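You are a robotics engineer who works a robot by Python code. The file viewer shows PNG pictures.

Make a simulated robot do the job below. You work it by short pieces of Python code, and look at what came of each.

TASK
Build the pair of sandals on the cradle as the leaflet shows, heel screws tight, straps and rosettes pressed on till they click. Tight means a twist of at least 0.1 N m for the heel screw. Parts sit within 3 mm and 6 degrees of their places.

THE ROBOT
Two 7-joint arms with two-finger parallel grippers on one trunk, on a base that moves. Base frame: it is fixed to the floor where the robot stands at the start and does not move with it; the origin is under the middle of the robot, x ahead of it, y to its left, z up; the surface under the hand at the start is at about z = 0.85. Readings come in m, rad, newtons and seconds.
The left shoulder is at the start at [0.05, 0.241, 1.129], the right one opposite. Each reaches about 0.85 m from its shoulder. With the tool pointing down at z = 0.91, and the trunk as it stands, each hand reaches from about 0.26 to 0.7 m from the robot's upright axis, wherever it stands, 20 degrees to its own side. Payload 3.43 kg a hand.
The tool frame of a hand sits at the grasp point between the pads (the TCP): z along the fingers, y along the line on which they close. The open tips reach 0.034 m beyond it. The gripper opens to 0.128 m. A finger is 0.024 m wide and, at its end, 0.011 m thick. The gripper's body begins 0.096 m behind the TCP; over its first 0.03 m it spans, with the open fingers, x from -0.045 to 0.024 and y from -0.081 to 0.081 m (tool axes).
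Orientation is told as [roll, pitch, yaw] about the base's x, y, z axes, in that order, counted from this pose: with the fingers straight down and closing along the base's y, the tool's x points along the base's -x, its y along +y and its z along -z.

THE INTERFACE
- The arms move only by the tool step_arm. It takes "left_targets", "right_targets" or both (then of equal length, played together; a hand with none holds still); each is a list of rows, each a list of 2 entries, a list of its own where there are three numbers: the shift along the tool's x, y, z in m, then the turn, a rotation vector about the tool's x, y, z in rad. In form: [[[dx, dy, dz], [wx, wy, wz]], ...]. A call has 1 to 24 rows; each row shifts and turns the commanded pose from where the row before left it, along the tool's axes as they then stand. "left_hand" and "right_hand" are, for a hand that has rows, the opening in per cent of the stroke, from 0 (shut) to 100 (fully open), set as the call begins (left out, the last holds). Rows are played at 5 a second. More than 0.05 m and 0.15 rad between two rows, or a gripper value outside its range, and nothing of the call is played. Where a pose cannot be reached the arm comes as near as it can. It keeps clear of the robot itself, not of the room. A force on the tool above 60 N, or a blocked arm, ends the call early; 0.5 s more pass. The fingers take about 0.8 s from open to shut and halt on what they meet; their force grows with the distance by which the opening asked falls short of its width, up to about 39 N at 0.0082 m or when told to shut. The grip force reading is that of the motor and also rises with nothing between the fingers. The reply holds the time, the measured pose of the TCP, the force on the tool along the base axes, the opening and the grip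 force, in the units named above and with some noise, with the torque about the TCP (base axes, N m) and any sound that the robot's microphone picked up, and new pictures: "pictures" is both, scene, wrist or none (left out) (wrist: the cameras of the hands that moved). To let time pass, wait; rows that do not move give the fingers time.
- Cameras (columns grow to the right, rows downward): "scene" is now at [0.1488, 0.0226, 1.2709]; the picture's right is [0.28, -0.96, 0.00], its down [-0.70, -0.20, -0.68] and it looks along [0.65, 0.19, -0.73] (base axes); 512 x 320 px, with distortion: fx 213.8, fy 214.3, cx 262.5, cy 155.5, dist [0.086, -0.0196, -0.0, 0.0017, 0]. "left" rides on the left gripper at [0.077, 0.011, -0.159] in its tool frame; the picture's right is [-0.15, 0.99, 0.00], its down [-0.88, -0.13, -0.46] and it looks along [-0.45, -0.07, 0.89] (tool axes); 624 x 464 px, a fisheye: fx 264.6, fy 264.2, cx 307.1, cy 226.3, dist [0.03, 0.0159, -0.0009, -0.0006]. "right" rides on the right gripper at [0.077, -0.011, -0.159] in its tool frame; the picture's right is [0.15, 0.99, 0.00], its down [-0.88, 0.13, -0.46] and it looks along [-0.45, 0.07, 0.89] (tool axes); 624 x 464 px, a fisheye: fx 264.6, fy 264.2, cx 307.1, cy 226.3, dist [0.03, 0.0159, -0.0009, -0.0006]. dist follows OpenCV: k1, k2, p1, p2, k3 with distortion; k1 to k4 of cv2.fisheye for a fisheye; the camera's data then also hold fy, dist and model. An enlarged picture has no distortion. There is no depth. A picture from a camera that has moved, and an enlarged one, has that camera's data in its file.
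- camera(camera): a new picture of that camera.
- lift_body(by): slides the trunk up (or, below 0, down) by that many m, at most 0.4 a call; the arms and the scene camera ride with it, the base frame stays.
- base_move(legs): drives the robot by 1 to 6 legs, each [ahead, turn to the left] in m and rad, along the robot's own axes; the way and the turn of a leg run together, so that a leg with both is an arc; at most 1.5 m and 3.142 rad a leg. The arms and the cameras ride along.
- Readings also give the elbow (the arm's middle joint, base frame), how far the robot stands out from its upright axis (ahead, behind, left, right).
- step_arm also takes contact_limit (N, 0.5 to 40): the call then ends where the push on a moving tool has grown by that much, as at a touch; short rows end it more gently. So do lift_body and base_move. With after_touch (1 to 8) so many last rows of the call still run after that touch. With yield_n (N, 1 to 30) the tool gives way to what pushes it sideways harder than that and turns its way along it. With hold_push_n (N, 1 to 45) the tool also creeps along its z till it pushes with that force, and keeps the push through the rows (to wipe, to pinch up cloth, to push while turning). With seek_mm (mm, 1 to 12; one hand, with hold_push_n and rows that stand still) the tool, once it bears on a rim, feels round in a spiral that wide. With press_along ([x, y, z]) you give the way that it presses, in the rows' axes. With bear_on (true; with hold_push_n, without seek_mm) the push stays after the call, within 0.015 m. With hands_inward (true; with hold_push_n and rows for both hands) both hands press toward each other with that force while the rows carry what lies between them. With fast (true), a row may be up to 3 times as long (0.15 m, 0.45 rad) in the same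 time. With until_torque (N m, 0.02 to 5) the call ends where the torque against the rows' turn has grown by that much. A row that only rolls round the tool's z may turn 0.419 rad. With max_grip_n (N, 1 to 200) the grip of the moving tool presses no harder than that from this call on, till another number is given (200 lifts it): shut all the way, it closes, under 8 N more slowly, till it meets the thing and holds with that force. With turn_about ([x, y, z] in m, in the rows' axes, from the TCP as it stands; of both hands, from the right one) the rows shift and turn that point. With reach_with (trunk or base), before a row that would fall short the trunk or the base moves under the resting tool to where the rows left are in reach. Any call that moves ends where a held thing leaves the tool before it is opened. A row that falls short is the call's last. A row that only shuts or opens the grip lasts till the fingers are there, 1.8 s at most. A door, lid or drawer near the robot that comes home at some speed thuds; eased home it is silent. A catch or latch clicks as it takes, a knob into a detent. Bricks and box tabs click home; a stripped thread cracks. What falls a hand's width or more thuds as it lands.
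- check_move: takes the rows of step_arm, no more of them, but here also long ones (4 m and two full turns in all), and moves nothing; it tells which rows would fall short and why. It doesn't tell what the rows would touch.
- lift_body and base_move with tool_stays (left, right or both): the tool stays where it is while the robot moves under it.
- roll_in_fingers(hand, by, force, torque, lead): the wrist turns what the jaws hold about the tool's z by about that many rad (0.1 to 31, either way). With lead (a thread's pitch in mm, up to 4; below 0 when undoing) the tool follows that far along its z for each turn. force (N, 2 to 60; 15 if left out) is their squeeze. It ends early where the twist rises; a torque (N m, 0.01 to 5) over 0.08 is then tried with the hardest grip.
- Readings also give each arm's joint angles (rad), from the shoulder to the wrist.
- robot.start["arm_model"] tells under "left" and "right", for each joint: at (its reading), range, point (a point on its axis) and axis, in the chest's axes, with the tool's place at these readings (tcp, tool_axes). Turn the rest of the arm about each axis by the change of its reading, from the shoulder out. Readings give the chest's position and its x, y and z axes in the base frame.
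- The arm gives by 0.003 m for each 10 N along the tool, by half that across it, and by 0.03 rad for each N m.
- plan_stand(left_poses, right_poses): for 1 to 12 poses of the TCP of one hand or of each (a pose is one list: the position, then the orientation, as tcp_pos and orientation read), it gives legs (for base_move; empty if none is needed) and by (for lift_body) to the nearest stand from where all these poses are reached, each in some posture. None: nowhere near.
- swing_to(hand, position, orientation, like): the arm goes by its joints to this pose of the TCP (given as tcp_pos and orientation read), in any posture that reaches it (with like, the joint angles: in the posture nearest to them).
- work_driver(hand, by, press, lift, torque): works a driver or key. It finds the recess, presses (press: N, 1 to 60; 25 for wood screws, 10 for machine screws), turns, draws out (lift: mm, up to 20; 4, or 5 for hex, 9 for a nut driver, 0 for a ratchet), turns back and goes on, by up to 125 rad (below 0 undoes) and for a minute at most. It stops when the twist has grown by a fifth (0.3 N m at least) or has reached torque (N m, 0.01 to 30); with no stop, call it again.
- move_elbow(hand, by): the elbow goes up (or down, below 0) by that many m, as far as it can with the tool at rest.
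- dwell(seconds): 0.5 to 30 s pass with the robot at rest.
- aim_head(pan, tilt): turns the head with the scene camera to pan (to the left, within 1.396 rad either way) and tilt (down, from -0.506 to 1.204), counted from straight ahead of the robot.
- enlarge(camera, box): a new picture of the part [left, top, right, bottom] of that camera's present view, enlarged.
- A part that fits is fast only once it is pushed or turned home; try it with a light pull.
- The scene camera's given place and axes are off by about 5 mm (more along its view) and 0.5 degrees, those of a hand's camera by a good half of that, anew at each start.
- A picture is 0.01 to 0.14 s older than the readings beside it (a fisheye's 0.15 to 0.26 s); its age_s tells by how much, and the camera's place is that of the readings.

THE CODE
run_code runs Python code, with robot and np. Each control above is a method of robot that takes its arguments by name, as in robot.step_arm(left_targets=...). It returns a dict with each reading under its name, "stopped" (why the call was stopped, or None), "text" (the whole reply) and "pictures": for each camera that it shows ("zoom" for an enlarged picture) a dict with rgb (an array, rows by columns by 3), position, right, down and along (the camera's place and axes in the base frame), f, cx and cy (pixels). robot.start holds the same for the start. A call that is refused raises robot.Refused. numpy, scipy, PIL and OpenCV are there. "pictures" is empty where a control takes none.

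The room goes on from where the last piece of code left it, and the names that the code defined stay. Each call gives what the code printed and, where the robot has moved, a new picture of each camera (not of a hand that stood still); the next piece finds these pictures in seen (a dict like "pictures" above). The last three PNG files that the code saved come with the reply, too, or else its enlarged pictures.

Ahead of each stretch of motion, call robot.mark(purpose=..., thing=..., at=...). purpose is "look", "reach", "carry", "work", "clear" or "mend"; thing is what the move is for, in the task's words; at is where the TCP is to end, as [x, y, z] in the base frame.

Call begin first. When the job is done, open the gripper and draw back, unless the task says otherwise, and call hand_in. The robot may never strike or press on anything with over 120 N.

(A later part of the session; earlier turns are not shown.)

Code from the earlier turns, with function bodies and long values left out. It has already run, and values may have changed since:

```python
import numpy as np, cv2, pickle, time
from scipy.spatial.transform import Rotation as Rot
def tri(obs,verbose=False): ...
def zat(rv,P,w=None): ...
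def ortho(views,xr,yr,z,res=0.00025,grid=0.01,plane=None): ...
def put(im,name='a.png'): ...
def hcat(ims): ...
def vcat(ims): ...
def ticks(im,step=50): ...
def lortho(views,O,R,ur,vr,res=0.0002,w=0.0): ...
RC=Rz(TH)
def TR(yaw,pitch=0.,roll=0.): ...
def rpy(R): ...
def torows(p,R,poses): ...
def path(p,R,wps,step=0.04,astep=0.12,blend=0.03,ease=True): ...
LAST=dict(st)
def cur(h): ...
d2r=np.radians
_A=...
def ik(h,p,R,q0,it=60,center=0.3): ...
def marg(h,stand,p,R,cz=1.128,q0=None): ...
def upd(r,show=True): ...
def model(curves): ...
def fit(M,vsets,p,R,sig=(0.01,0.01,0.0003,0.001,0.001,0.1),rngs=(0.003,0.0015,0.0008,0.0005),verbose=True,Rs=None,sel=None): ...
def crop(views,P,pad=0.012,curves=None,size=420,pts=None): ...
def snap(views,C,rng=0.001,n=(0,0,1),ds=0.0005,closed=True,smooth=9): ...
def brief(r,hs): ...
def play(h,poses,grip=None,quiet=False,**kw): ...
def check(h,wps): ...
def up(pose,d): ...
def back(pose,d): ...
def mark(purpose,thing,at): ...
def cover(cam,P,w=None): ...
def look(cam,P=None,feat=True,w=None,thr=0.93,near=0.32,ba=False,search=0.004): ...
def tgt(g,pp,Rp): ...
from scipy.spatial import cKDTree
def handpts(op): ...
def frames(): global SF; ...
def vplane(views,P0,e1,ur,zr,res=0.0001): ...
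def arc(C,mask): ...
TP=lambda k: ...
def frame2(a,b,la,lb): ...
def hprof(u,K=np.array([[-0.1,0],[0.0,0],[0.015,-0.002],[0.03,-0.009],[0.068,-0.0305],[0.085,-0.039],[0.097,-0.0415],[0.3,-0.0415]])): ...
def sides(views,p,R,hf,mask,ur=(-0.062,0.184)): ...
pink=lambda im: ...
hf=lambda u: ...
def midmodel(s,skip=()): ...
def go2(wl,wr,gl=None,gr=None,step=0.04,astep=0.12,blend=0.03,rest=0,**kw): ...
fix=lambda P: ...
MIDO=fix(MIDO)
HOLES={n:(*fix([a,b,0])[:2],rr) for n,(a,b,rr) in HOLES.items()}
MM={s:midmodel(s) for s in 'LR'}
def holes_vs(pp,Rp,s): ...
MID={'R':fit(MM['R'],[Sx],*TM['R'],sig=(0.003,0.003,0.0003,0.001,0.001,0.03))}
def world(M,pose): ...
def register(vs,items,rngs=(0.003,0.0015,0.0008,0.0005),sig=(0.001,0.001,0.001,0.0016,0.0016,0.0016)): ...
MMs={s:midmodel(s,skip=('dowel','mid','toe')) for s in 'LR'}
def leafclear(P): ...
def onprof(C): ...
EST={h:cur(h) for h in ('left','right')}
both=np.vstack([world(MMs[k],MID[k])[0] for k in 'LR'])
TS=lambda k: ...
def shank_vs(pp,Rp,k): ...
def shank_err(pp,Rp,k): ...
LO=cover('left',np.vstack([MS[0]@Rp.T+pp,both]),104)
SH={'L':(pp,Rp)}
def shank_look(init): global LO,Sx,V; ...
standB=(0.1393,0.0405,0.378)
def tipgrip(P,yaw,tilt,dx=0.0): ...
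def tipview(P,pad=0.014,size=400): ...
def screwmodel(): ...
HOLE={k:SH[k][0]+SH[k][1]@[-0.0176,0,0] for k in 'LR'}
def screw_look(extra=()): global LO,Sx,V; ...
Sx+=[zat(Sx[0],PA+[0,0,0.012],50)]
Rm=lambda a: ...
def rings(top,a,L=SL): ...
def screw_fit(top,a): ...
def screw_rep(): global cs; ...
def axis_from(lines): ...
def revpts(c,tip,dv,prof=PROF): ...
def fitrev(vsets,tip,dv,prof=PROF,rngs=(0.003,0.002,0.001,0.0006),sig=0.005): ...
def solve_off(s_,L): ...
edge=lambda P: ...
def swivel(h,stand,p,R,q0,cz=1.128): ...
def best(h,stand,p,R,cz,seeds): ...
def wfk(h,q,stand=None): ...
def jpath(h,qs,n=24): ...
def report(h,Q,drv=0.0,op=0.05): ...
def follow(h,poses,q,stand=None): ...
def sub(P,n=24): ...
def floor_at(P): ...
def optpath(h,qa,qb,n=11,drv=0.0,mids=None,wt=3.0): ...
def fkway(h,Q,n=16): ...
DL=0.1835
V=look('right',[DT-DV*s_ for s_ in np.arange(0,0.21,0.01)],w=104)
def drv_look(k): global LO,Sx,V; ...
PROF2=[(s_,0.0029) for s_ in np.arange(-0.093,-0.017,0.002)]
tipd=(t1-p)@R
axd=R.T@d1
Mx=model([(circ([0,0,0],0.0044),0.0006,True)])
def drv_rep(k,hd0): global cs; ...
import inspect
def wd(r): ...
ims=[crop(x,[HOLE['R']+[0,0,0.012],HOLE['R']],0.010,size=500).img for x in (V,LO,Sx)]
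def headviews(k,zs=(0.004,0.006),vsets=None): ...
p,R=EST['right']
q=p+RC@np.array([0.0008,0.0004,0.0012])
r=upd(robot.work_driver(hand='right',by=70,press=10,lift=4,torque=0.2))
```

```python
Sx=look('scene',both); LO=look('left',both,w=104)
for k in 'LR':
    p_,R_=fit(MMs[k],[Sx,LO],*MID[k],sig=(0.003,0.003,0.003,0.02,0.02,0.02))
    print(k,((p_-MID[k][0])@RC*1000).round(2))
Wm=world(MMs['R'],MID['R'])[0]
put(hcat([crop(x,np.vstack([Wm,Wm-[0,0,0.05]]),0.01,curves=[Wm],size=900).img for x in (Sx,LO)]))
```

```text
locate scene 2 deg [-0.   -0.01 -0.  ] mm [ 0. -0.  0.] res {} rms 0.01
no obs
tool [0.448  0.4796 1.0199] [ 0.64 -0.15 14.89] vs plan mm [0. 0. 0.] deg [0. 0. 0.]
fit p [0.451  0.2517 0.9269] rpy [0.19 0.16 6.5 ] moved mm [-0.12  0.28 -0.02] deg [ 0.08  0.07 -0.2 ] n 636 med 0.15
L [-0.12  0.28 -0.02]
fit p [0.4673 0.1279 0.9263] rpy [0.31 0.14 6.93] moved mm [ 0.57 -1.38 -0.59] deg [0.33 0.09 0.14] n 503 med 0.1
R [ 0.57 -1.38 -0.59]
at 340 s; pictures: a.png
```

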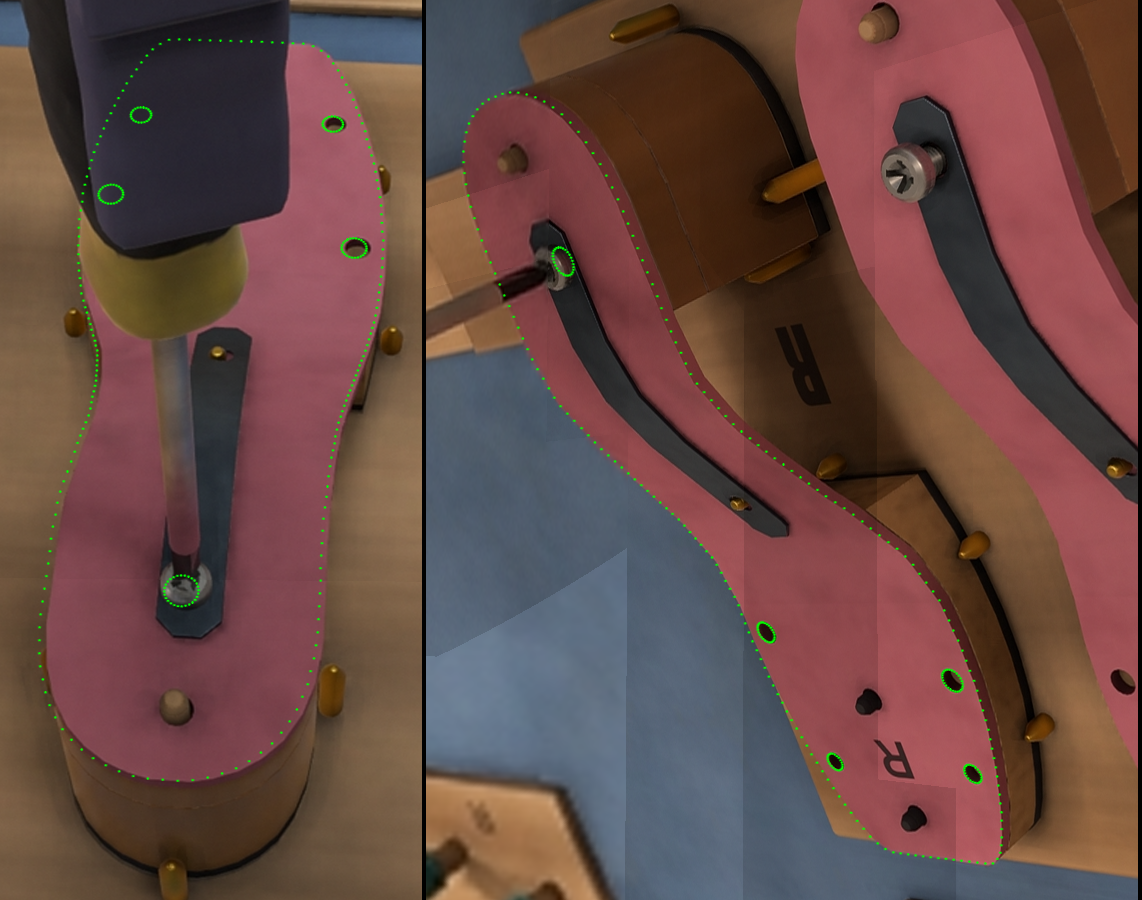

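```python
MID0=dict(MID); HOLE0=dict(HOLE); SH0=dict(SH)
for k in 'LR': MID[k]=fit(MMs[k],[Sx,LO],*MID[k],sig=(0.003,0.003,0.003,0.02,0.02,0.02),verbose=False)
for k in 'LR':
    SFp=SF[k][0] if isinstance(SF[k],tuple) else SF[k]
    print(k,'mid vs SF',((MID[k][0]-np.r_[SFp[:2],0.9269])@RC*1000).round(1),((MID0[k][0]-np.r_[SFp[:2],0.9269])@RC*1000).round(1))
drv_look('R')
p,R=EST['right']; t0=p+R@tipd; d0=R@axd
t1,d1=fitrev([V,LO,Sx],t0,d0,prof=PROF2,rngs=(0.0015,0.001,0.0006),sig=0.003)
print(t1,d1,(t1-HOLE['R'])@RC*1000)
cs=[crop(x,[HOLE['R']+[0,0,0.008],HOLE['R']],0.008,size=480,pts=[t1]) for x in (V,LO,Sx)]
c4=crop(LO,[HOLE['L']+[0,0,0.010],HOLE['L']],0.008,size=480)
put(vcat([hcat([ticks(c.img) for c in cs[:2]]),hcat([ticks(cs[2].img),ticks(c4.img)])]))
```

```text
L mid vs SF [-0.7 -0.   0. ] [-0.6 -0.3  0. ]
R mid vs SF [ 0.8 -0.6 -0.6] [ 0.3  0.7 -0. ]
register right mm [ 3.16 -2.75  0.85] deg [0.23 0.4  0.15]
register left mm [ 0.26  0.12 -1.04] deg [-0.13  0.02  0.01]
register scene mm [ 0.8  -0.64 -0.46] deg [ 0.12  0.04 -0.01]
axis [0.4496 0.1254 0.9327] [ 0.0067 -0.0034 -1.    ] moved [-0.3  0.  -1.7  0.9] n 170 med 0.19
[0.4496 0.1254 0.9327] [ 0.0067 -0.0034 -1.    ] [ 0.097  -1.133   4.5618]
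at 340 s; pictures: a.png
```

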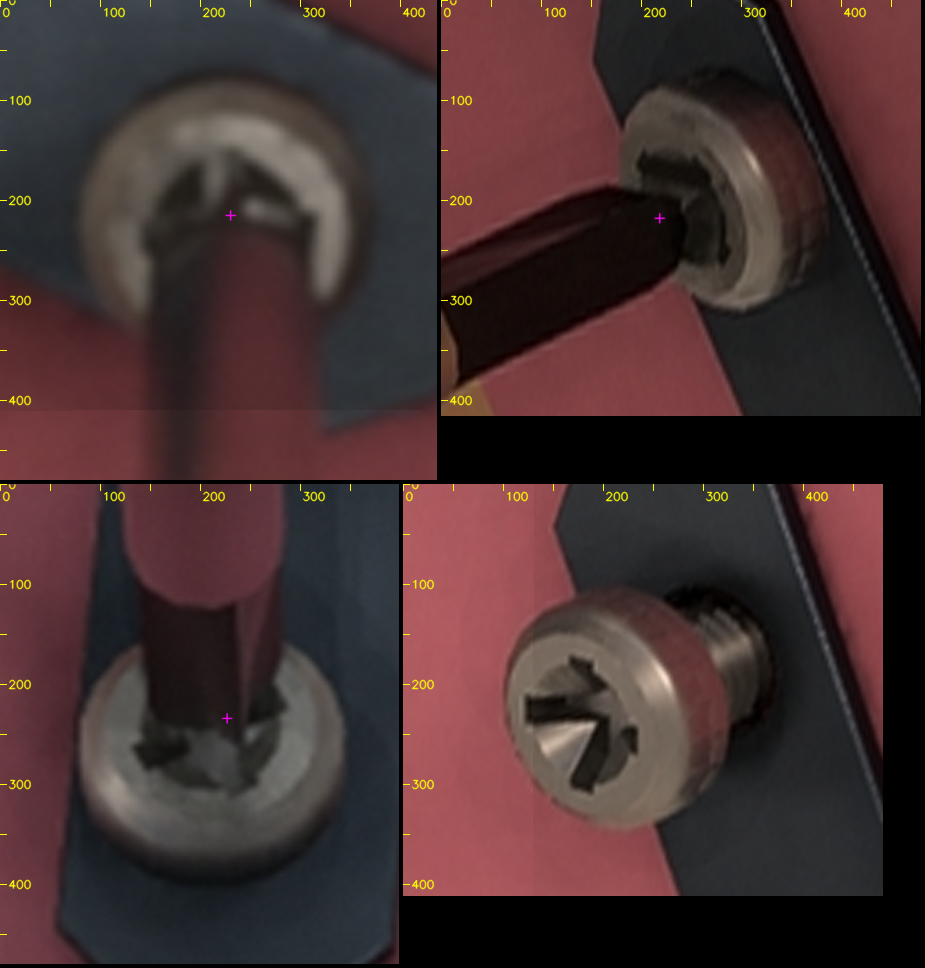

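```python
p,R=EST['right']
play('right',[(p+[0,0,0.0035],R)],quiet=True)
r=upd(robot.work_driver(hand='right',by=70,press=10,lift=4,torque=0.2))
wd(r); EST['right']=cur('right')
drv_look('R'); headviews('R',(0.003,))
```

```text
{'stopped': 'the twist has grown', 'clock': 360.7, 'right_tcp_pos': [0.4458, 0.1268, 1.1136], 'right_orientation': [0.006, 0.004, -0.661], 'right_wrist_force': [0.6, 0.3, -0.4], 'right_ft_torque': [0.03, -0.07, -0.04], 'right_grip_width': 0.0326, 'right_grip_force': 38.3, 'right_joint angles': [2.231, 0.36, -1.534, 1.84, -0.906, 1.648, -0.579], 'right_elbow': [0.5257, -0.1626, 1.3114], 'robot x, y, heading': [0.1379, 0.0426, 0.376], 'turned': 0.489}
['chest axes: [[0.9287, 0.3708, 0.0001], [-0.3708, 0.9287, 0.0001], [0.0, -0.0001, 1.0]]', 'head pan, tilt: [-0.201, 0.85]', 'turned: 0.489', 'stopped: the twist has grown']
register right mm [ 0.52 -0.28 -0.2 ] deg [ 0.16 -0.12  0.  ]
register left mm [ 1.3  -0.35  0.05] deg [0.31 0.06 0.12]
register scene mm [ 0.89 -0.69 -0.73] deg [0.12 0.02 0.02]
at 361 s; pictures: scene, right, a.png
```

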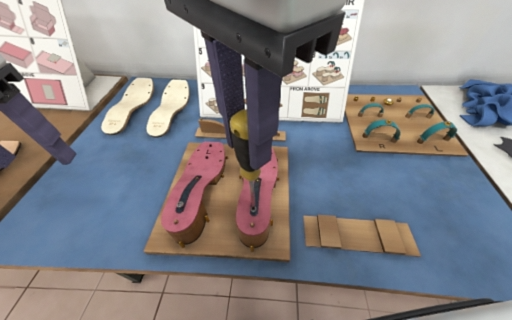

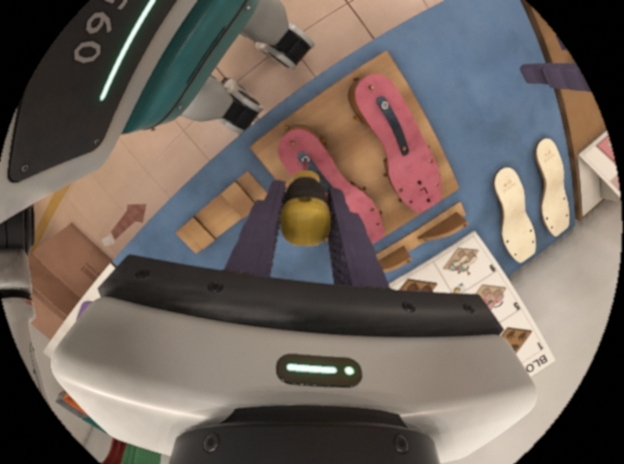

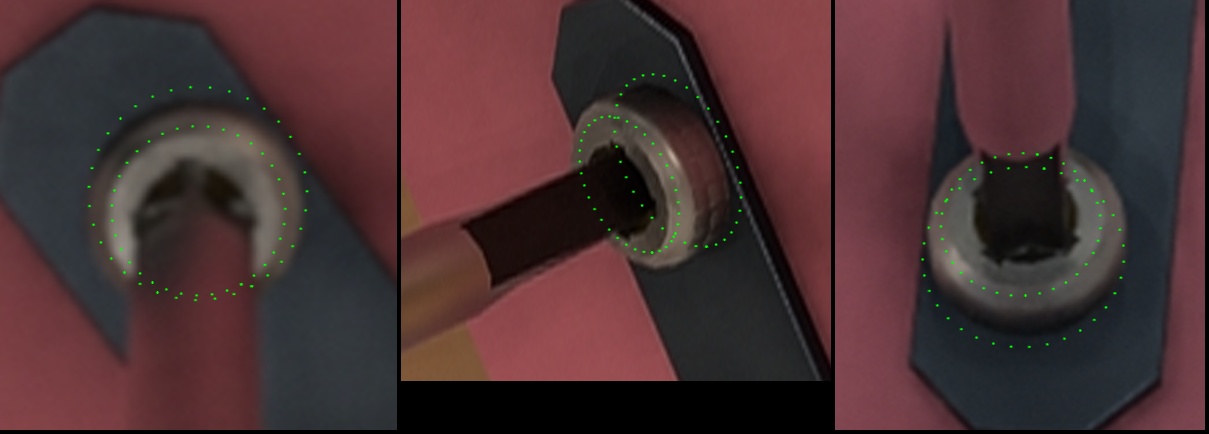

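```python
r=upd(robot.step_arm(right_targets=[[[0,0,0],[0,0,0]]]*3+[[[0,0,0],[0,0,0.012]]]*21,hold_push_n=10,until_torque=0.16,turn_about=[float(x) for x in tipd]))
brief(r,['right']); EST['right']=cur('right')
```

```text
right tcp [0.4462, 0.127, 1.1136] rpy [  0.2   0.2 -40. ] F [0.6, 0.2, 0.4] T [0.01, -0.05, 0.05] w 0.0326 gf 38.3
   clock: 362.7 | right joints allow a turn about the tool's z of: [4.189, -2.618] | stopped in row 8 (right hand): the torque grew by the amount asked; the commanded pose is now the measured one
at 363 s; pictures: scene
```

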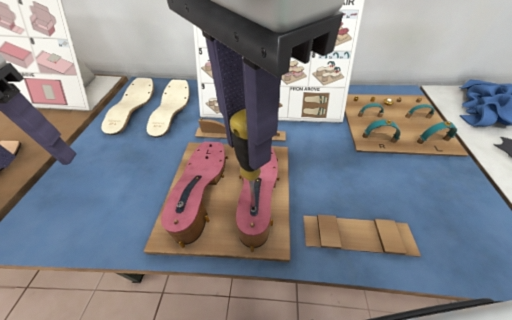

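```python
PI=np.array([[x,y+0.12*(x-0.77),z] for x in np.linspace(0.63,0.91,8) for y in (0.43,0.48,0.53,0.58,0.64) for z in (0.86,0.885)])
IS=look('scene',PI)
IL=cover('left',np.vstack([PI,both]),130); register(IL,[(MMs['L'],MID['L']),(MMs['R'],MID['R'])])
IR=cover('right',np.vstack([PI,both]),104); register(IR,[(MMs['L'],MID['L']),(MMs['R'],MID['R'])])
cs=[crop(x,PI,0.0,size=760) for x in (IS,IL,IR)]
put(hcat([c.img for c in cs[:2]]),'a.png'); put(cs[2].img,'b.png')
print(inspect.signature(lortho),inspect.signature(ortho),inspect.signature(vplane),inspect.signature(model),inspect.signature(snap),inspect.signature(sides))
```

```text
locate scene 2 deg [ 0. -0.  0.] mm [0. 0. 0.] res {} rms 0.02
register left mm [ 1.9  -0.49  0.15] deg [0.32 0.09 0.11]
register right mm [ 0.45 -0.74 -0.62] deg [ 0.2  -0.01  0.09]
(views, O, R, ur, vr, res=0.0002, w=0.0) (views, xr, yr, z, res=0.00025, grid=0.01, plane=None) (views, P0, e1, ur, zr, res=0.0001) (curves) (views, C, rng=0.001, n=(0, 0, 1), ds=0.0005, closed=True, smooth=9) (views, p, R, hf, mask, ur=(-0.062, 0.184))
at 363 s; pictures: a.png, b.png
```

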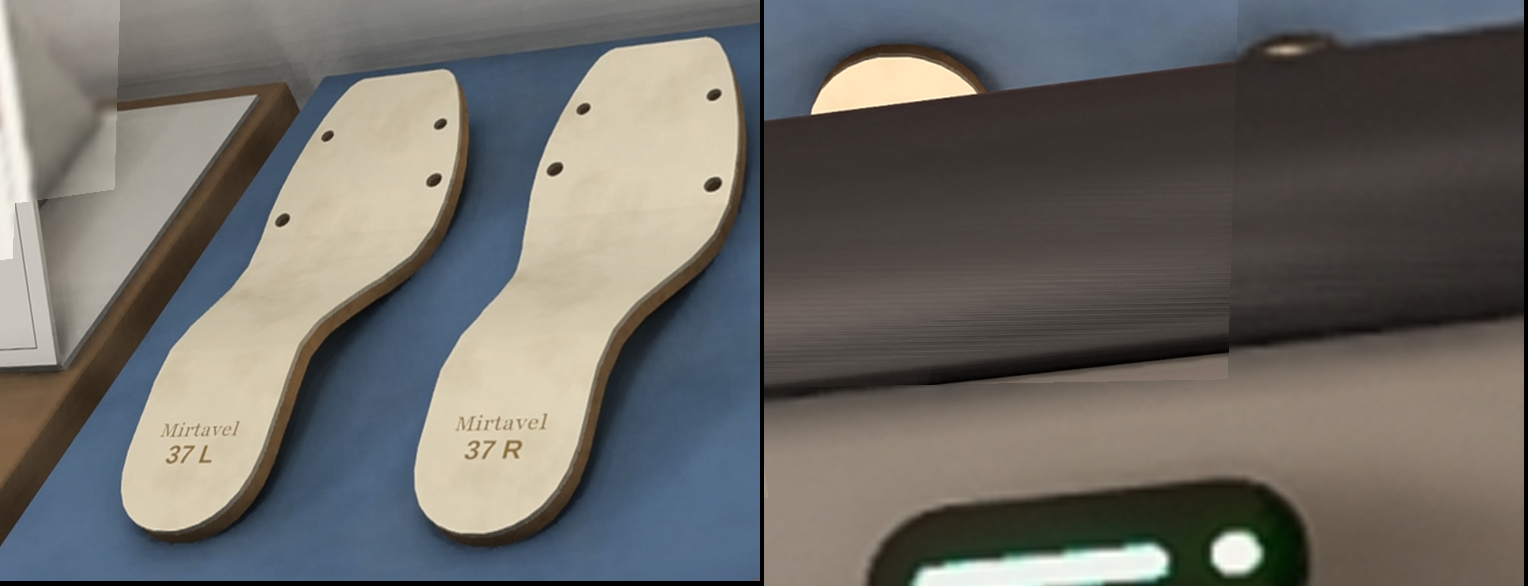

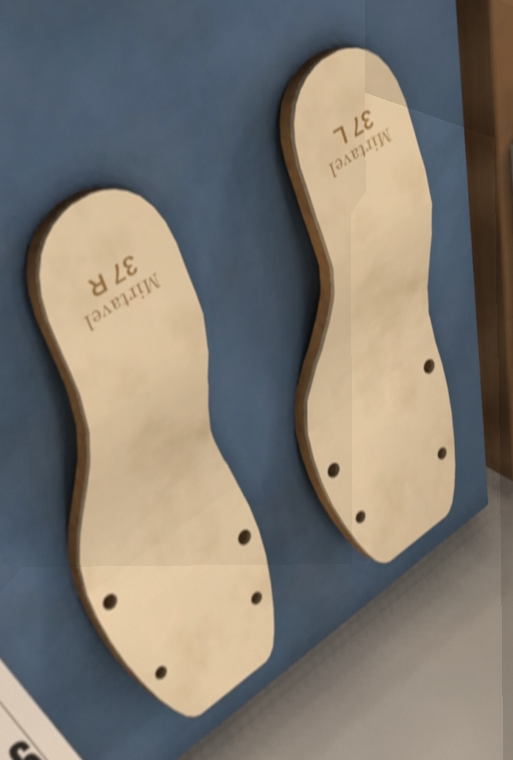

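```python
cS,cR=cs[0],cs[2]
px={'R':{'wi':((555,169),(110,601)),'wo':((712,184),(244,537)),'ni':((583,108),(161,672)),'no':((713,95),(256,598))},
    'L':{'wi':((433,180),(334,470)),'wo':((282,220),(428,366)),'ni':((440,124),(360,517)),'no':((327,136),(441,453))}}
IH={}
for k in 'RL':
    IH[k]={n:tri([(cS,a),(cR,b)]) for n,(a,b) in px[k].items()}
    print(k,IH[k])
print(HOLES); print(type(MM),MM[0].shape if isinstance(MM,tuple) else MM.keys(), MMs['R'][0].shape)
print([ (round(u,3),round(float(hf(u)),4)) for u in np.arange(-0.06,0.19,0.01)])
print(MIDO.shape, MIDO.min(0),MIDO.max(0))
```

```text
R {'wi': (array([0.6259, 0.3268, 1.0305]), array([15.2, 15.2])), 'wo': (array([0.7439, 0.4075, 0.9334]), array([29.38, 29.38])), 'ni': (array([0.6729, 0.3475, 1.0162]), array([15.64, 15.64])), 'no': (array([0.7824, 0.4188, 0.9335]), array([24.41, 24.41]))}
L {'wi': (array([0.8313, 0.5603, 0.8588]), array([0.01, 0.01])), 'wo': (array([0.8068, 0.6231, 0.8574]), array([0.02, 0.02])), 'ni': (array([0.8573, 0.5672, 0.8678]), array([0.1, 0.1])), 'no': (array([0.8498, 0.6206, 0.8686]), array([0.08, 0.08]))}
{'dowel': (np.float64(-0.04499990430347057), np.float64(9.896003018394642e-07), np.float64(0.0034047546566742686)), 'screw': (np.float64(-0.0179731455583323), np.float64(1.3457863488011938e-05), np.float64(0.003665252388716574)), 'mid': (np.float64(0.12839569061253642), np.float64(-8.454849632200143e-06), np.float64(0.003286706014349345)), 'toe': (np.float64(0.16657853163520103), np.float64(2.2714668453841338e-05), np.float64(0.003363806088616491)), 'wi': (np.float64(0.12144813761882879), np.float64(0.03359644105765876), np.float64(0.003371010723668577)), 'wo': (np.float64(0.10730845850821481), np.float64(-0.033530215095826287), np.float64(0.0033272790977426294)), 'ni': (np.float64(0.15052745523221356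), np.float64(0.02828886964304351), np.float64(0.002887185955730393)), 'no': (np.float64(0.1504970665092119), np.float64(-0.02588613709567768), np.float64(0.002858741198029823))}
<class 'dict'> dict_keys(['L', 'R']) (320, 3)
[(np.float64(-0.06), 0.0), (np.float64(-0.05), 0.0), (np.float64(-0.04), 0.0), (np.float64(-0.03), 0.0), (np.float64(-0.02), 0.0), (np.float64(-0.01), 0.0), (np.float64(0.0), -0.0001), (np.float64(0.01), -0.0012), (np.float64(0.02), -0.0036), (np.float64(0.03), -0.0086), (np.float64(0.04), -0.0142), (np.float64(0.05), -0.0205), (np.float64(0.06), -0.0268), (np.float64(0.07), -0.0326), (np.float64(0.08), -0.0373), (np.float64(0.09), -0.04), (np.float64(0.1), -0.0415), (np.float64(0.11), -0.0415), (np.float64(0.12), -0.0415), (np.float64(0.13), -0.0415), (np.float64(0.14), -0.0415), (np.float64(0.15), -0.0415), (np.float64(0.16), -0.0415), (np.float64(0.17), -0.0415), (np.float64(0.18), -0.0415)]
(804, 3) [-0.06   -0.0412 -0.0416] [0.1806 0.0413 0.    ]
at 363 s; pictures: none, as the robot has not moved
```

```python
px['R']={'wi':((555,169),(244,537)),'wo':((712,184),(110,601)),'ni':((583,108),(256,598)),'no':((713,95),(161,672))}
def kabsch(A,B):
    a,b=A.mean(0),B.mean(0); R=Rot.align_vectors(B-b,A-a)[0].as_matrix(); return b-R@a,R
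def hole(k,n,dz=0.): 
    u,v,_=HOLES[n]; return np.array([u,v if k=='R' else -v,float(hf(u))+dz])
INS={}
for k in 'RL':
    T_={n:tri([(cS,a),(cR,b)]) for n,(a,b) in px[k].items()}; print(k,T_)
    A=np.array([hole(k,n) for n in T_]); B=np.array([T_[n][0] for n in T_]); p_,R_=kabsch(A,B)
    print(p_,np.degrees(Rot.from_matrix(R_).as_euler('xyz')),((A@R_.T+p_-B)*1000).round(1))
    INS[k]=fit(MM[k],[IS,IR],p_,R_,sig=(0.005,0.005,0.005,0.05,0.05,0.05),rngs=(0.002,0.001,0.0006,0.0005))
W_=np.vstack([world(MM[k],INS[k])[0] for k in 'LR'])
put(hcat([crop(x,W_,0.01,curves=[W_],size=900).img for x in (IS,IR)]))
```

```text
R {'wi': (array([0.8353, 0.5043, 0.8605]), array([0.01, 0.01])), 'wo': (array([0.8263, 0.4335, 0.8594]), array([0.03, 0.03])), 'ni': (array([0.8611, 0.5002, 0.8707]), array([0.05, 0.05])), 'no': (array([0.8681, 0.4468, 0.8699]), array([0.1, 0.1]))}
[0.7096 0.4575 0.8675] [ -1.2785 -16.4055   5.7877] [[-1.2 -1.3  0.9]
 [ 0.6  1.3 -0.6]
 [ 1.2  0.3 -1.1]
 [-0.7 -0.3  0.9]]
fit p [0.7074 0.4529 0.8718] rpy [  0.53 -15.55   6.32] moved mm [-1.38 -4.51  4.77] deg [1.95 0.85 0.52] n 620 med 0.24
L {'wi': (array([0.8313, 0.5603, 0.8588]), array([0.01, 0.01])), 'wo': (array([0.8068, 0.6231, 0.8574]), array([0.02, 0.02])), 'ni': (array([0.8573, 0.5672, 0.8678]), array([0.1, 0.1])), 'no': (array([0.8498, 0.6206, 0.8686]), array([0.08, 0.08]))}
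[0.699  0.5729 0.8658] [  1.9632 -16.3132   7.8898] [[-0.6 -1.5  0.2]
 [ 0.6  0.1 -0.2]
 [ 0.2  0.6 -0.5]
 [-0.2  0.8  0.4]]
fit p [0.6982 0.5721 0.8678] rpy [  1.56 -15.8    7.89] moved mm [-0.3  -0.65  2.22] deg [-0.41  0.51 -0.02] n 469 med 0.47
at 363 s; pictures: a.png
```

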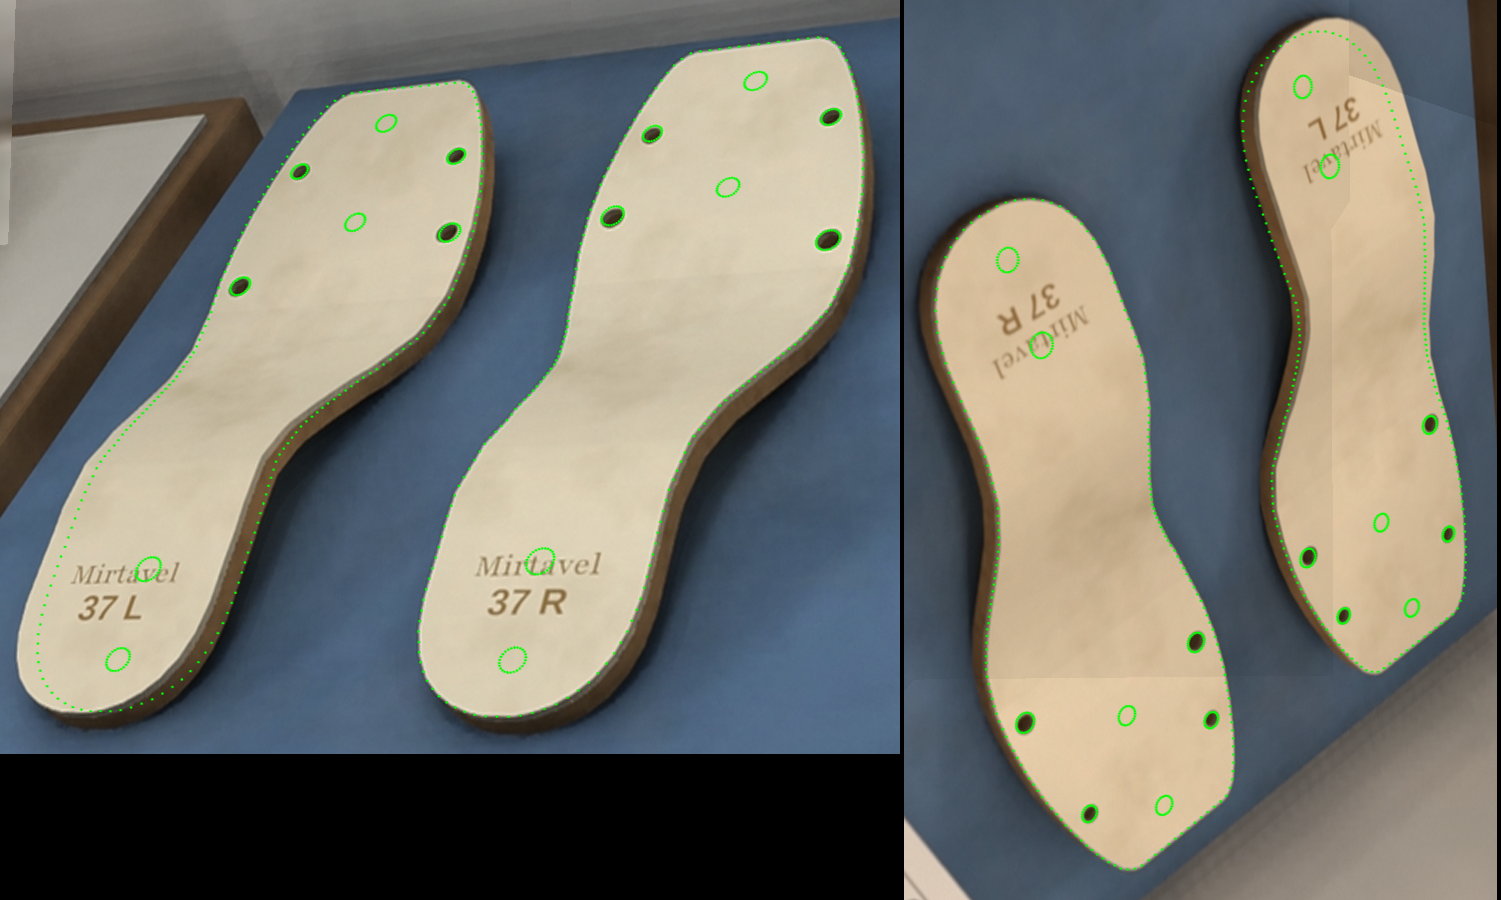

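```python
MI={}
for k in 'LR':
    P_,T_=MM[k]; keep=np.ones(len(P_),bool)
    for n in ('dowel','screw','mid','toe'): keep&=np.linalg.norm((P_-hole(k,n))[:,:2],axis=1)>0.0055
    MI[k]=(P_[keep],T_[keep])
R_=Rot.from_euler('xyz',[0,-15.5,6.3],degrees=True).as_matrix()
p_=np.array([0.8313,0.5603,0.8588])-R_@hole('L','wi')+[0,0,0.001]
INS['L']=(p_,R_)
for it in range(2):
  for k in 'LR': INS[k]=fit(MI[k],[IS,IR],*INS[k],sig=(0.005,0.005,0.005,0.05,0.05,0.05),rngs=(0.002,0.001,0.0006,0.0005))
W_=np.vstack([world(MI[k],INS[k])[0] for k in 'LR'])
W2=np.vstack([world((MI[k][0]-[0,0,0.007],MI[k][1]),INS[k])[0][::3] for k in 'LR'])
print(W_[:,2].min(),W2[:,2].min())
put(hcat([crop(x,W_,0.01,curves=[W_,W2],size=900).img for x in (IS,IR)]))
```

```text
fit p [0.6957 0.5759 0.8694] rpy [  0.92 -15.86   5.85] moved mm [-4.25 -3.2   3.31] deg [ 0.8  -0.36 -0.43] n 584 med 0.31
fit p [0.7074 0.4529 0.8719] rpy [  0.54 -15.54   6.32] moved mm [ 0.03 -0.    0.02] deg [ 0.01  0.01 -0.  ] n 584 med 0.22
fit p [0.6956 0.5759 0.8694] rpy [  0.92 -15.85   5.86] moved mm [-0.03 -0.04  0.06] deg [-0.    0.    0.01] n 584 med 0.31
fit p [0.7074 0.4529 0.8719] rpy [  0.54 -15.54   6.32] moved mm [-0.   -0.    0.01] deg [-0.  0.  0.] n 584 med 0.22
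0.8530101297808171 0.8462772283277336
at 363 s; pictures: a.png
```

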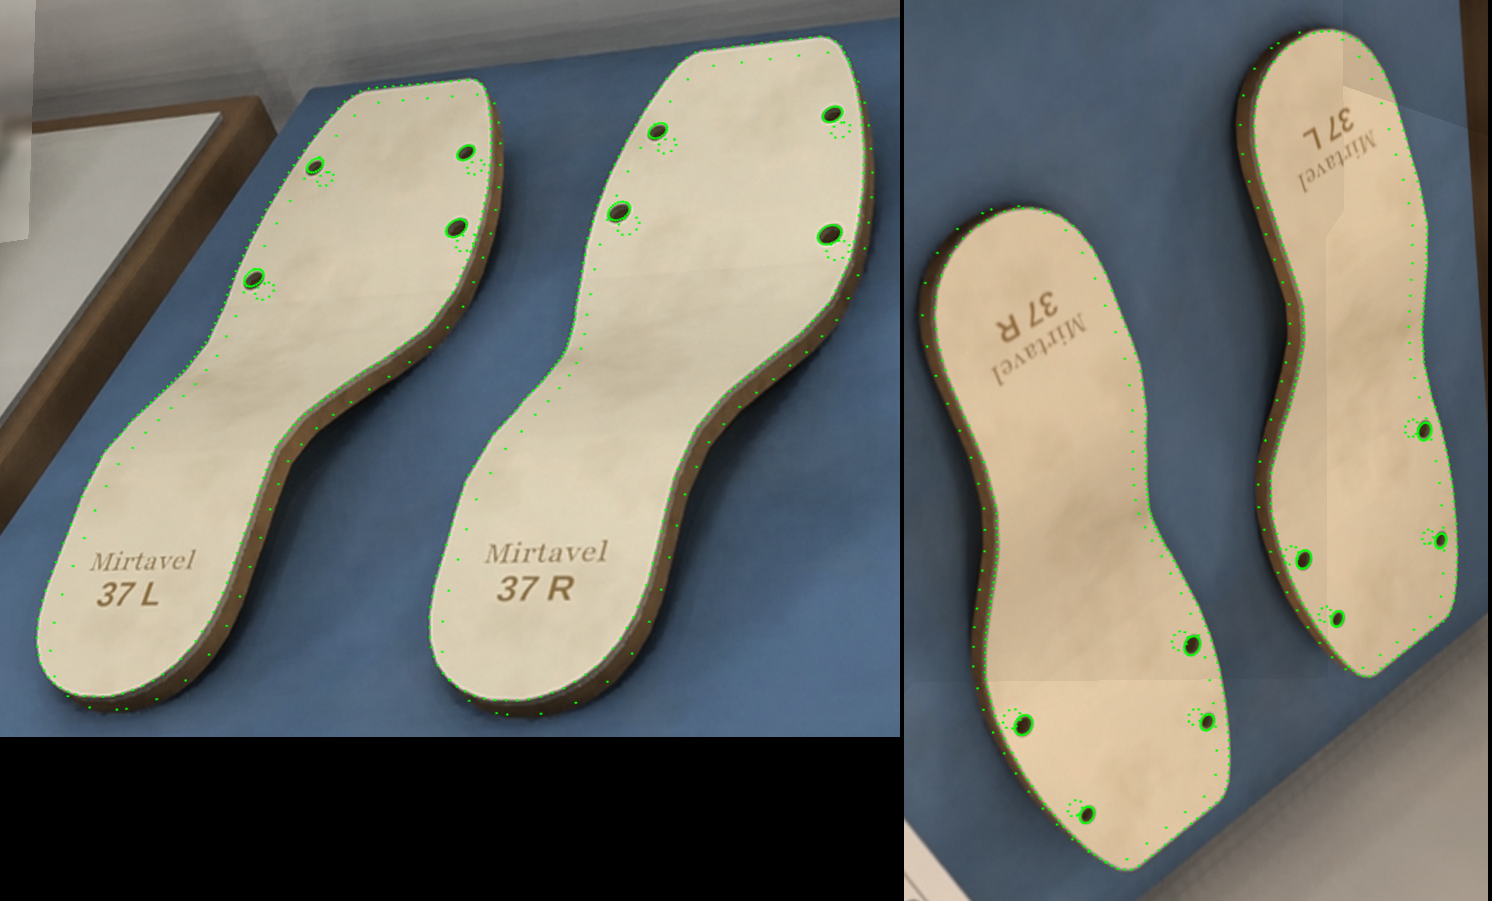

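```python
O=MIDO
for u in np.arange(-0.045,0.05,0.006):
    m=np.abs(O[:,0]-u)<0.001; print(round(u,3),(O[m,1].max()*1000).round(1),(O[m,1].min()*1000).round(1),end=' | ')
print()
cS0=IS[0].pose()[0]
for k in 'LR':
    p_,R_=INS[k]; zmin=world((MI[k][0]-[0,0,0.008],MI[k][1]),INS[k])[0][:,2].min(); d=(cS0-p_); print(k,zmin)
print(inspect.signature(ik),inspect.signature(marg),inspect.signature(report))
print(LAST['left_joint angles'],_A['left'][3])
```

```text
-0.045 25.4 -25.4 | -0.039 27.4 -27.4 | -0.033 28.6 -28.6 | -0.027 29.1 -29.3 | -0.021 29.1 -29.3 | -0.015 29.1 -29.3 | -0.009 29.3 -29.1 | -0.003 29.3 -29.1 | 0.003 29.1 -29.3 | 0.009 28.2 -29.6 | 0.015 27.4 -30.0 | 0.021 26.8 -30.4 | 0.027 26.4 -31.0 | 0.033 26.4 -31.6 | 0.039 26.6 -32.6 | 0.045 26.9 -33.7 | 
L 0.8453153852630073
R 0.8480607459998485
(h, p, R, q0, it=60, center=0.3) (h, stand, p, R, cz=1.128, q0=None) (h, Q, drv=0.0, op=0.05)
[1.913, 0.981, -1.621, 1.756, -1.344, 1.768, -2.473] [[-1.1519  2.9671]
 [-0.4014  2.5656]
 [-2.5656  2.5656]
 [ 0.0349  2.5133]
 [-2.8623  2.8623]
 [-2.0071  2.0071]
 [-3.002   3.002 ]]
at 363 s; pictures: none, as the robot has not moved
```

```python
for k in 'LR':
    p_,R_=INS[k]; zmin=world((MI[k][0]-[0,0,0.008],MI[k][1]),INS[k])[0][:,2].min(); d=(cS0-p_); INS[k]=(p_+d/d[2]*(0.85-zmin),R_)
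    INS[k]=fit(MI[k],[IS],*INS[k],sig=(0.003,0.003,0.0002,0.005,0.005,0.02),rngs=(0.001,0.0006,0.0005))
    print(world((MI[k][0]-[0,0,0.008],MI[k][1]),INS[k])[0][:,2].min())
gI=(np.array([-0.011,0,0.026]),TR(0))
q0=np.array(LAST['left_joint angles'])
for k in 'RL':
    G=tgt(gI,*INS[k]); Pl=tgt(gI,MID[k][0]+[0,0,0.008],MID[k][1])
    print(k,G[0],np.degrees(rpy(G[1])),marg('left',standB,*G),marg('left',standB,*back(G,0.06)),marg('left',standB,*Pl))
    print(check('left',[back(G,0.06),G,up(G,0.09),up(Pl,0.03),Pl]))
p,R=EST['right']; tp=p+R@tipd; print(tp,HOLE['L'])
```

```text
fit p [0.6911 0.5701 0.8742] rpy [  0.13 -15.23   6.67] moved mm [ 0.29 -0.03 -0.05] deg [-0.57  0.64  0.77] n 292 med 0.09
0.8506815530847203
fit p [0.7054 0.451  0.8739] rpy [  0.11 -15.27   6.65] moved mm [ 0.07 -0.07  0.05] deg [-0.34  0.27  0.32] n 292 med 0.08
0.8503549303401309
R [0.688  0.4489 0.8961] [  0.1053 -15.2651   6.6538] (array([ 1.6052,  0.4084, -1.6586,  1.0133, -1.5985,  1.2746, -2.7852]), np.float64(1.4243605401223104e-06), np.float64(0.21678662302598184), np.float64(0.1277263030561263), array([[ 0.05  ,  0.1768,  0.    ],
       [ 0.05  ,  0.2412,  0.    ],
       [ 0.1353,  0.2781,  0.0029],
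       [ 0.3422,  0.346 ,  0.0083],
       [ 0.4326,  0.3081,  0.0051],
       [ 0.6006,  0.1928, -0.0043],
       [ 0.6147,  0.1891, -0.0573]])) (array([ 1.7131,  0.4601, -1.6525,  1.1077, -1.5511,  1.3652, -2.7499]), np.float64(9.28571822746791e-07), np.float64(0.25207105467268587), np.float64(0.13287116003864502), array([[0.05  , 0.1768, 0.    ],
       [0.05  , 0.2412, 0.    ],
       [0.1325, 0.2824, 0.0118],
       [0.3339, 0.3609, 0.039 ],
       [0.4224, 0.3192, 0.0453],
       [0.5854, 0.1968, 0.0536],
       [0.5994, 0.1931, 0.0006]])) (array([ 1.9629,  0.1187, -1.7069,  1.8495, -1.2133,  1.3938, -1.728 ]), np.float64(4.0006281635121544e-08), np.float64(0.5201037811970042), np.float64(0.04941742682851914), array([[ 0.05  ,  0.1768,  0.    ],
       [ 0.05  ,  0.2412,  0.    ],
       [ 0.1353,  0.2521,  0.0352],
       [ 0.3376,  0.2582,  0.116 ],
       [ 0.3467,  0.1612,  0.1054],
       [ 0.3267, -0.0385,  0.0683],
       [ 0.3267, -0.0381,  0.0133]]))
left hand would fall short: row 4, 5 (row 4: the arm would meet the other arm; short by 0.11 m and 0.07 rad; no clear posture reaches the last pose from here; it does with the base -0.1 m ahead and 0.0 to the left; it does with the tool turned by [-0.524, -0.07, 0.0] rad about the base axes; with reach_with the robot looks for a place from which the rows are in reach)
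L [0.6738 0.568  0.8963] [  0.1303 -15.225    6.6709] (array([ 1.5658,  0.4678, -1.5758,  0.7173, -1.5675,  1.2967, -3.002 ]), np.float64(0.0454506960371198), np.float64(0.0), np.float64(0.1342967505350131), array([[ 0.05  ,  0.1768,  0.    ],
       [ 0.05  ,  0.2412,  0.    ],
       [ 0.133 ,  0.2831, -0.0004],
       [ 0.3357,  0.3631, -0.0015],
       [ 0.4336,  0.3588, -0.0023],
       [ 0.6313,  0.3085, -0.0039],
       [ 0.6453,  0.3049, -0.057 ]])) (array([ 1.6668,  0.5381, -1.573 ,  0.8414, -1.5544,  1.3952, -3.002 ]), np.float64(0.02873848224622001), np.float64(0.0), np.float64(0.14156732460464383), array([[0.05  , 0.1768, 0.    ],
       [0.05  , 0.2412, 0.    ],
       [0.1295, 0.2888, 0.0076],
       [0.3251, 0.3829, 0.0265],
       [0.4223, 0.3733, 0.0356],
       [0.6161, 0.3124, 0.054 ],
       [0.6301, 0.3088, 0.0009]])) (array([ 1.9649,  0.5189, -1.7555,  2.0438, -1.2566,  1.4383, -1.935 ]), np.float64(6.46097886967485e-08), np.float64(0.4694464380392036), np.float64(0.08031189544476754), array([[0.05  , 0.1768, 0.    ],
       [0.05  , 0.2412, 0.    ],
       [0.1246, 0.2872, 0.031 ],
       [0.3089, 0.3778, 0.1037],
       [0.3374, 0.2843, 0.0967],
       [0.3575, 0.0832, 0.0689],
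       [0.3574, 0.0834, 0.0139]]))
left hand would fall short: row 1, 2, 3 (row 1: joint 7 at its end (1 is at the shoulder); short by 0.021 m and 0.035 rad; another posture of the arm reaches the last pose; with reach_with the robot looks for a place from which the rows are in reach)
[0.4488 0.1266 0.9302] [0.4331 0.2503 0.928 ]
at 363 s; pictures: scene
```

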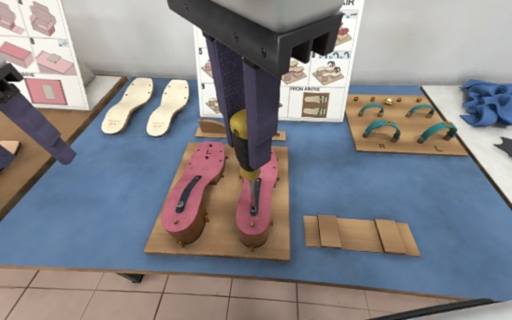

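```python
def gins(t): return tipgrip_(np.array([-0.011,0,-0.0078]),TR(0,d2r(t)))
def tipgrip_(tip,R): return (tip-R[:,2]*0.034,R)
for t in (0,-4,-7,-10):
    for k in 'L':
        G=tgt(gins(t),*INS[k]); m=marg('left',standB,*G); print(t,k,m[0].round(2),round(m[1],4),round(m[2],3))
        print(check('left',[back(G,0.06),G,up(G,0.09)])[:150])
```

```text
0 L [ 1.57  0.47 -1.58  0.72 -1.57  1.3  -3.  ] 0.0454 0.0
left hand would fall short: row 1, 2, 3 (row 1: joint 7 at its end (1 is at the shoulder); short by 0.021 m and 0.035 rad; another posture of the arm 
-4 L [ 1.57  0.56 -1.6   0.88 -1.58  1.21 -3.  ] 0.0223 0.0
left hand would fall short: row 2, 3 (row 2: joint 7 at its end (1 is at the shoulder); short by 0.055 m and 0.0 rad; another posture of the arm reach
-7 L [ 1.57  0.62 -1.62  0.98 -1.59  1.14 -3.  ] 0.0077 0.0
left hand would fall short: row 2, 3 (row 2: joint 7 at its end (1 is at the shoulder); short by 0.005 m and 0.0 rad; another posture of the arm reach
-10 L [ 1.57  0.67 -1.64  1.07 -1.61  1.07 -2.98] 0.0 0.019
every row is in reach
at 363 s; pictures: scene
```

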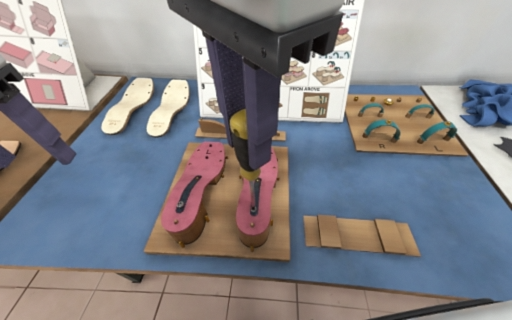

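```python
gI=tipgrip_(np.array([-0.011,0,-0.008]),TR(np.pi))
def go2b(A,B,gl=None,gr=None,rest=0,mincl=0.025,**kw):
    A=list(A);B=list(B); n=max(len(A),len(B))+rest
    A+=[A[-1]]*(n-len(A)); B+=[B[-1]]*(n-len(B))
    Hl=handpts(max(gl or 0,LAST['left_grip_width'])); Hr=handpts(max(gr or 0,LAST['right_grip_width']))
    c=min(cKDTree(Hl@a[1].T+a[0]).query(Hr@b[1].T+b[0])[0].min() for a,b in zip(A,B)); print('clearance',round(c,3),'rows',n)
    if c<mincl: raise RuntimeError('hands near %.3f'%c)
    t=robot.check_move(left_targets=torows(*EST['left'],sub(A)),right_targets=torows(*EST['right'],sub(B)))['text']
    if 'every row is in reach' not in t: raise RuntimeError(t)
    if kw.pop('dry',False): return
    for i in range(0,n,24):
        a=dict(left_targets=torows(*EST['left'],A[i:i+24]),right_targets=torows(*EST['right'],B[i:i+24]))
        if i==0:
            if gl is not None: a['left_hand']=gl/0.128*100
            if gr is not None: a['right_hand']=gr/0.128*100
        r=upd(robot.step_arm(**a,**kw)); bad=False
        for h,P in (('left',A[i:i+24]),('right',B[i:i+24])):
            ok=not r['stopped'] and np.linalg.norm(cur(h)[0]-P[-1][0])<0.006; EST[h]=P[-1] if ok else cur(h); bad|=not ok
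        if bad: print('OFF'); break
    brief(r,['left','right']); return r
G=tgt(gI,*INS['R']); Hv=back(G,0.055)
pl,Rl=EST['left']
A=path(pl,Rl,[((pl+Hv[0])/2+[0,0.02,0.02],TR(d2r(100))@np.eye(3)),Hv],step=0.04,astep=0.145,blend=0.08)
for k in 'RL':
    G_=tgt(gI,*INS[k]); Pl=tgt(gI,MID[k][0]+[0,0,0.008],MID[k][1]); print(k,[round(marg('left',standB,*x,q0=np.array([1.7,0.4,-1.6,1.2,-1.5,1.3,0.5]))[2],2) for x in (G_,Pl)])
p,R=EST['right']; Rv=Rot.align_vectors([[0,0,-1]],[R@axd])[0].as_matrix()@R
tipL=HOLE['L']+[0,0,0.009+0.0055]; pL=tipL-Rv@tipd
B=path(p,R,[(p+[0,0,0.022],R),(pL+[0,0,0.008],Rv),(pL,Rv)],step=0.014,blend=0.008)
print(len(A),len(B),pL)
go2b(A,B,dry=True)
print(min(leafclear(handpts(0.085)@a[1].T+a[0]) for a in A))
```

```text
R [np.float64(0.74), np.float64(0.52)]
L [np.float64(0.68), np.float64(0.47)]
22 12 [0.4345 0.2498 1.1256]
clearance 0.077 rows 22
0.07609649715083867
at 363 s; pictures: scene
```

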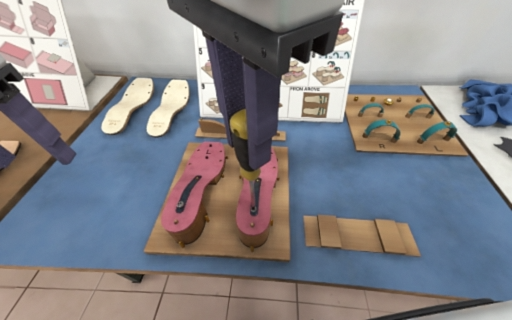

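```python
mark('reach','left heel screw with the screwdriver (left hand on to the right insole)',pL)
go2b(A,B,gl=0.082,rest=2)
def drv_look2(k):
    global V,Sx
    p,R=EST['right']; tipP=p+R[:,2]*DL; line=[tipP-R[:,2]*x for x in np.arange(0,0.1,0.01)]; it=[(MMs['L'],MID['L']),(MMs['R'],MID['R'])]
    V=cover('right',np.vstack([both,line]),104); register(V,it)
    Sx=look('scene',np.vstack([both,line])); Sx+=[zat(Sx[0],tipP,50)]
def drv_rep2(k,hz):
    global cs
    drv_look2(k); p,R=EST['right']; t0=p+R@tipd; d0=R@axd
    t1,d1=fitrev([V,Sx],t0,d0,prof=PROF2,rngs=(0.0015,0.001,0.0006),sig=0.003)
    hd,_=fit(Mx,[V,Sx],HOLE[k]+[0,0,hz],np.eye(3),sig=(0.001,0.001,0.001,1e-4,1e-4,1e-4),rngs=(0.0007,0.0005,0.0004),verbose=False)
    print('tip vs head',((t1-hd)@RC*1000).round(1),'head above shank',((hd-HOLE[k])@RC*1000).round(1))
    cs=[crop(x,[t1+[0,0,0.025],HOLE[k]],0.010,pts=[t1,hd],curves=[revpts(x[0].pose()[0],t1,d1,PROF2)],size=600) for x in (V,Sx)]; put(hcat([ticks(c.img) for c in cs])); return t1,hd
t1,hd=drv_rep2('L',0.009)
```

```text
clearance 0.077 rows 24
left tcp [0.6721, 0.4478, 0.9501] rpy [   0.3   15.4 -173.3] F [-0.2, -0.4, 0.5] T [0.02, 0.01, 0.02] w 0.0826 gf 0.0
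right tcp [0.4346, 0.2503, 1.127] rpy [ -0.2   0.9 -40.2] F [1.1, 0.3, -1.4] T [-0.02, -0.01, -0.02] w 0.0326 gf 38.1
   clock: 367.5 | left joints allow a turn about the tool's z of: [3.316, -2.618] | right joints allow a turn about the tool's z of: [3.316, -2.443]
register right mm [-0.2  -1.   -1.88] deg [ 0.29 -0.18  0.19]
locate scene 5 deg [ 0.03 -0.   -0.05] mm [-1.1  1.5  1.6] res {'trayR': 0.62, 'mRlet': 0.3, 'mRwo': 0.34} rms 0.36
axis [0.4333 0.2519 0.9417] [ 0.0008  0.0019 -1.    ] moved [-0.8  1.4 -0.6  0.7] n 120 med 0.07
tip vs head [0.8 1.3 4.4] head above shank [-0.4  0.3  9.3]
at 368 s; pictures: scene, right, left, a.png
```

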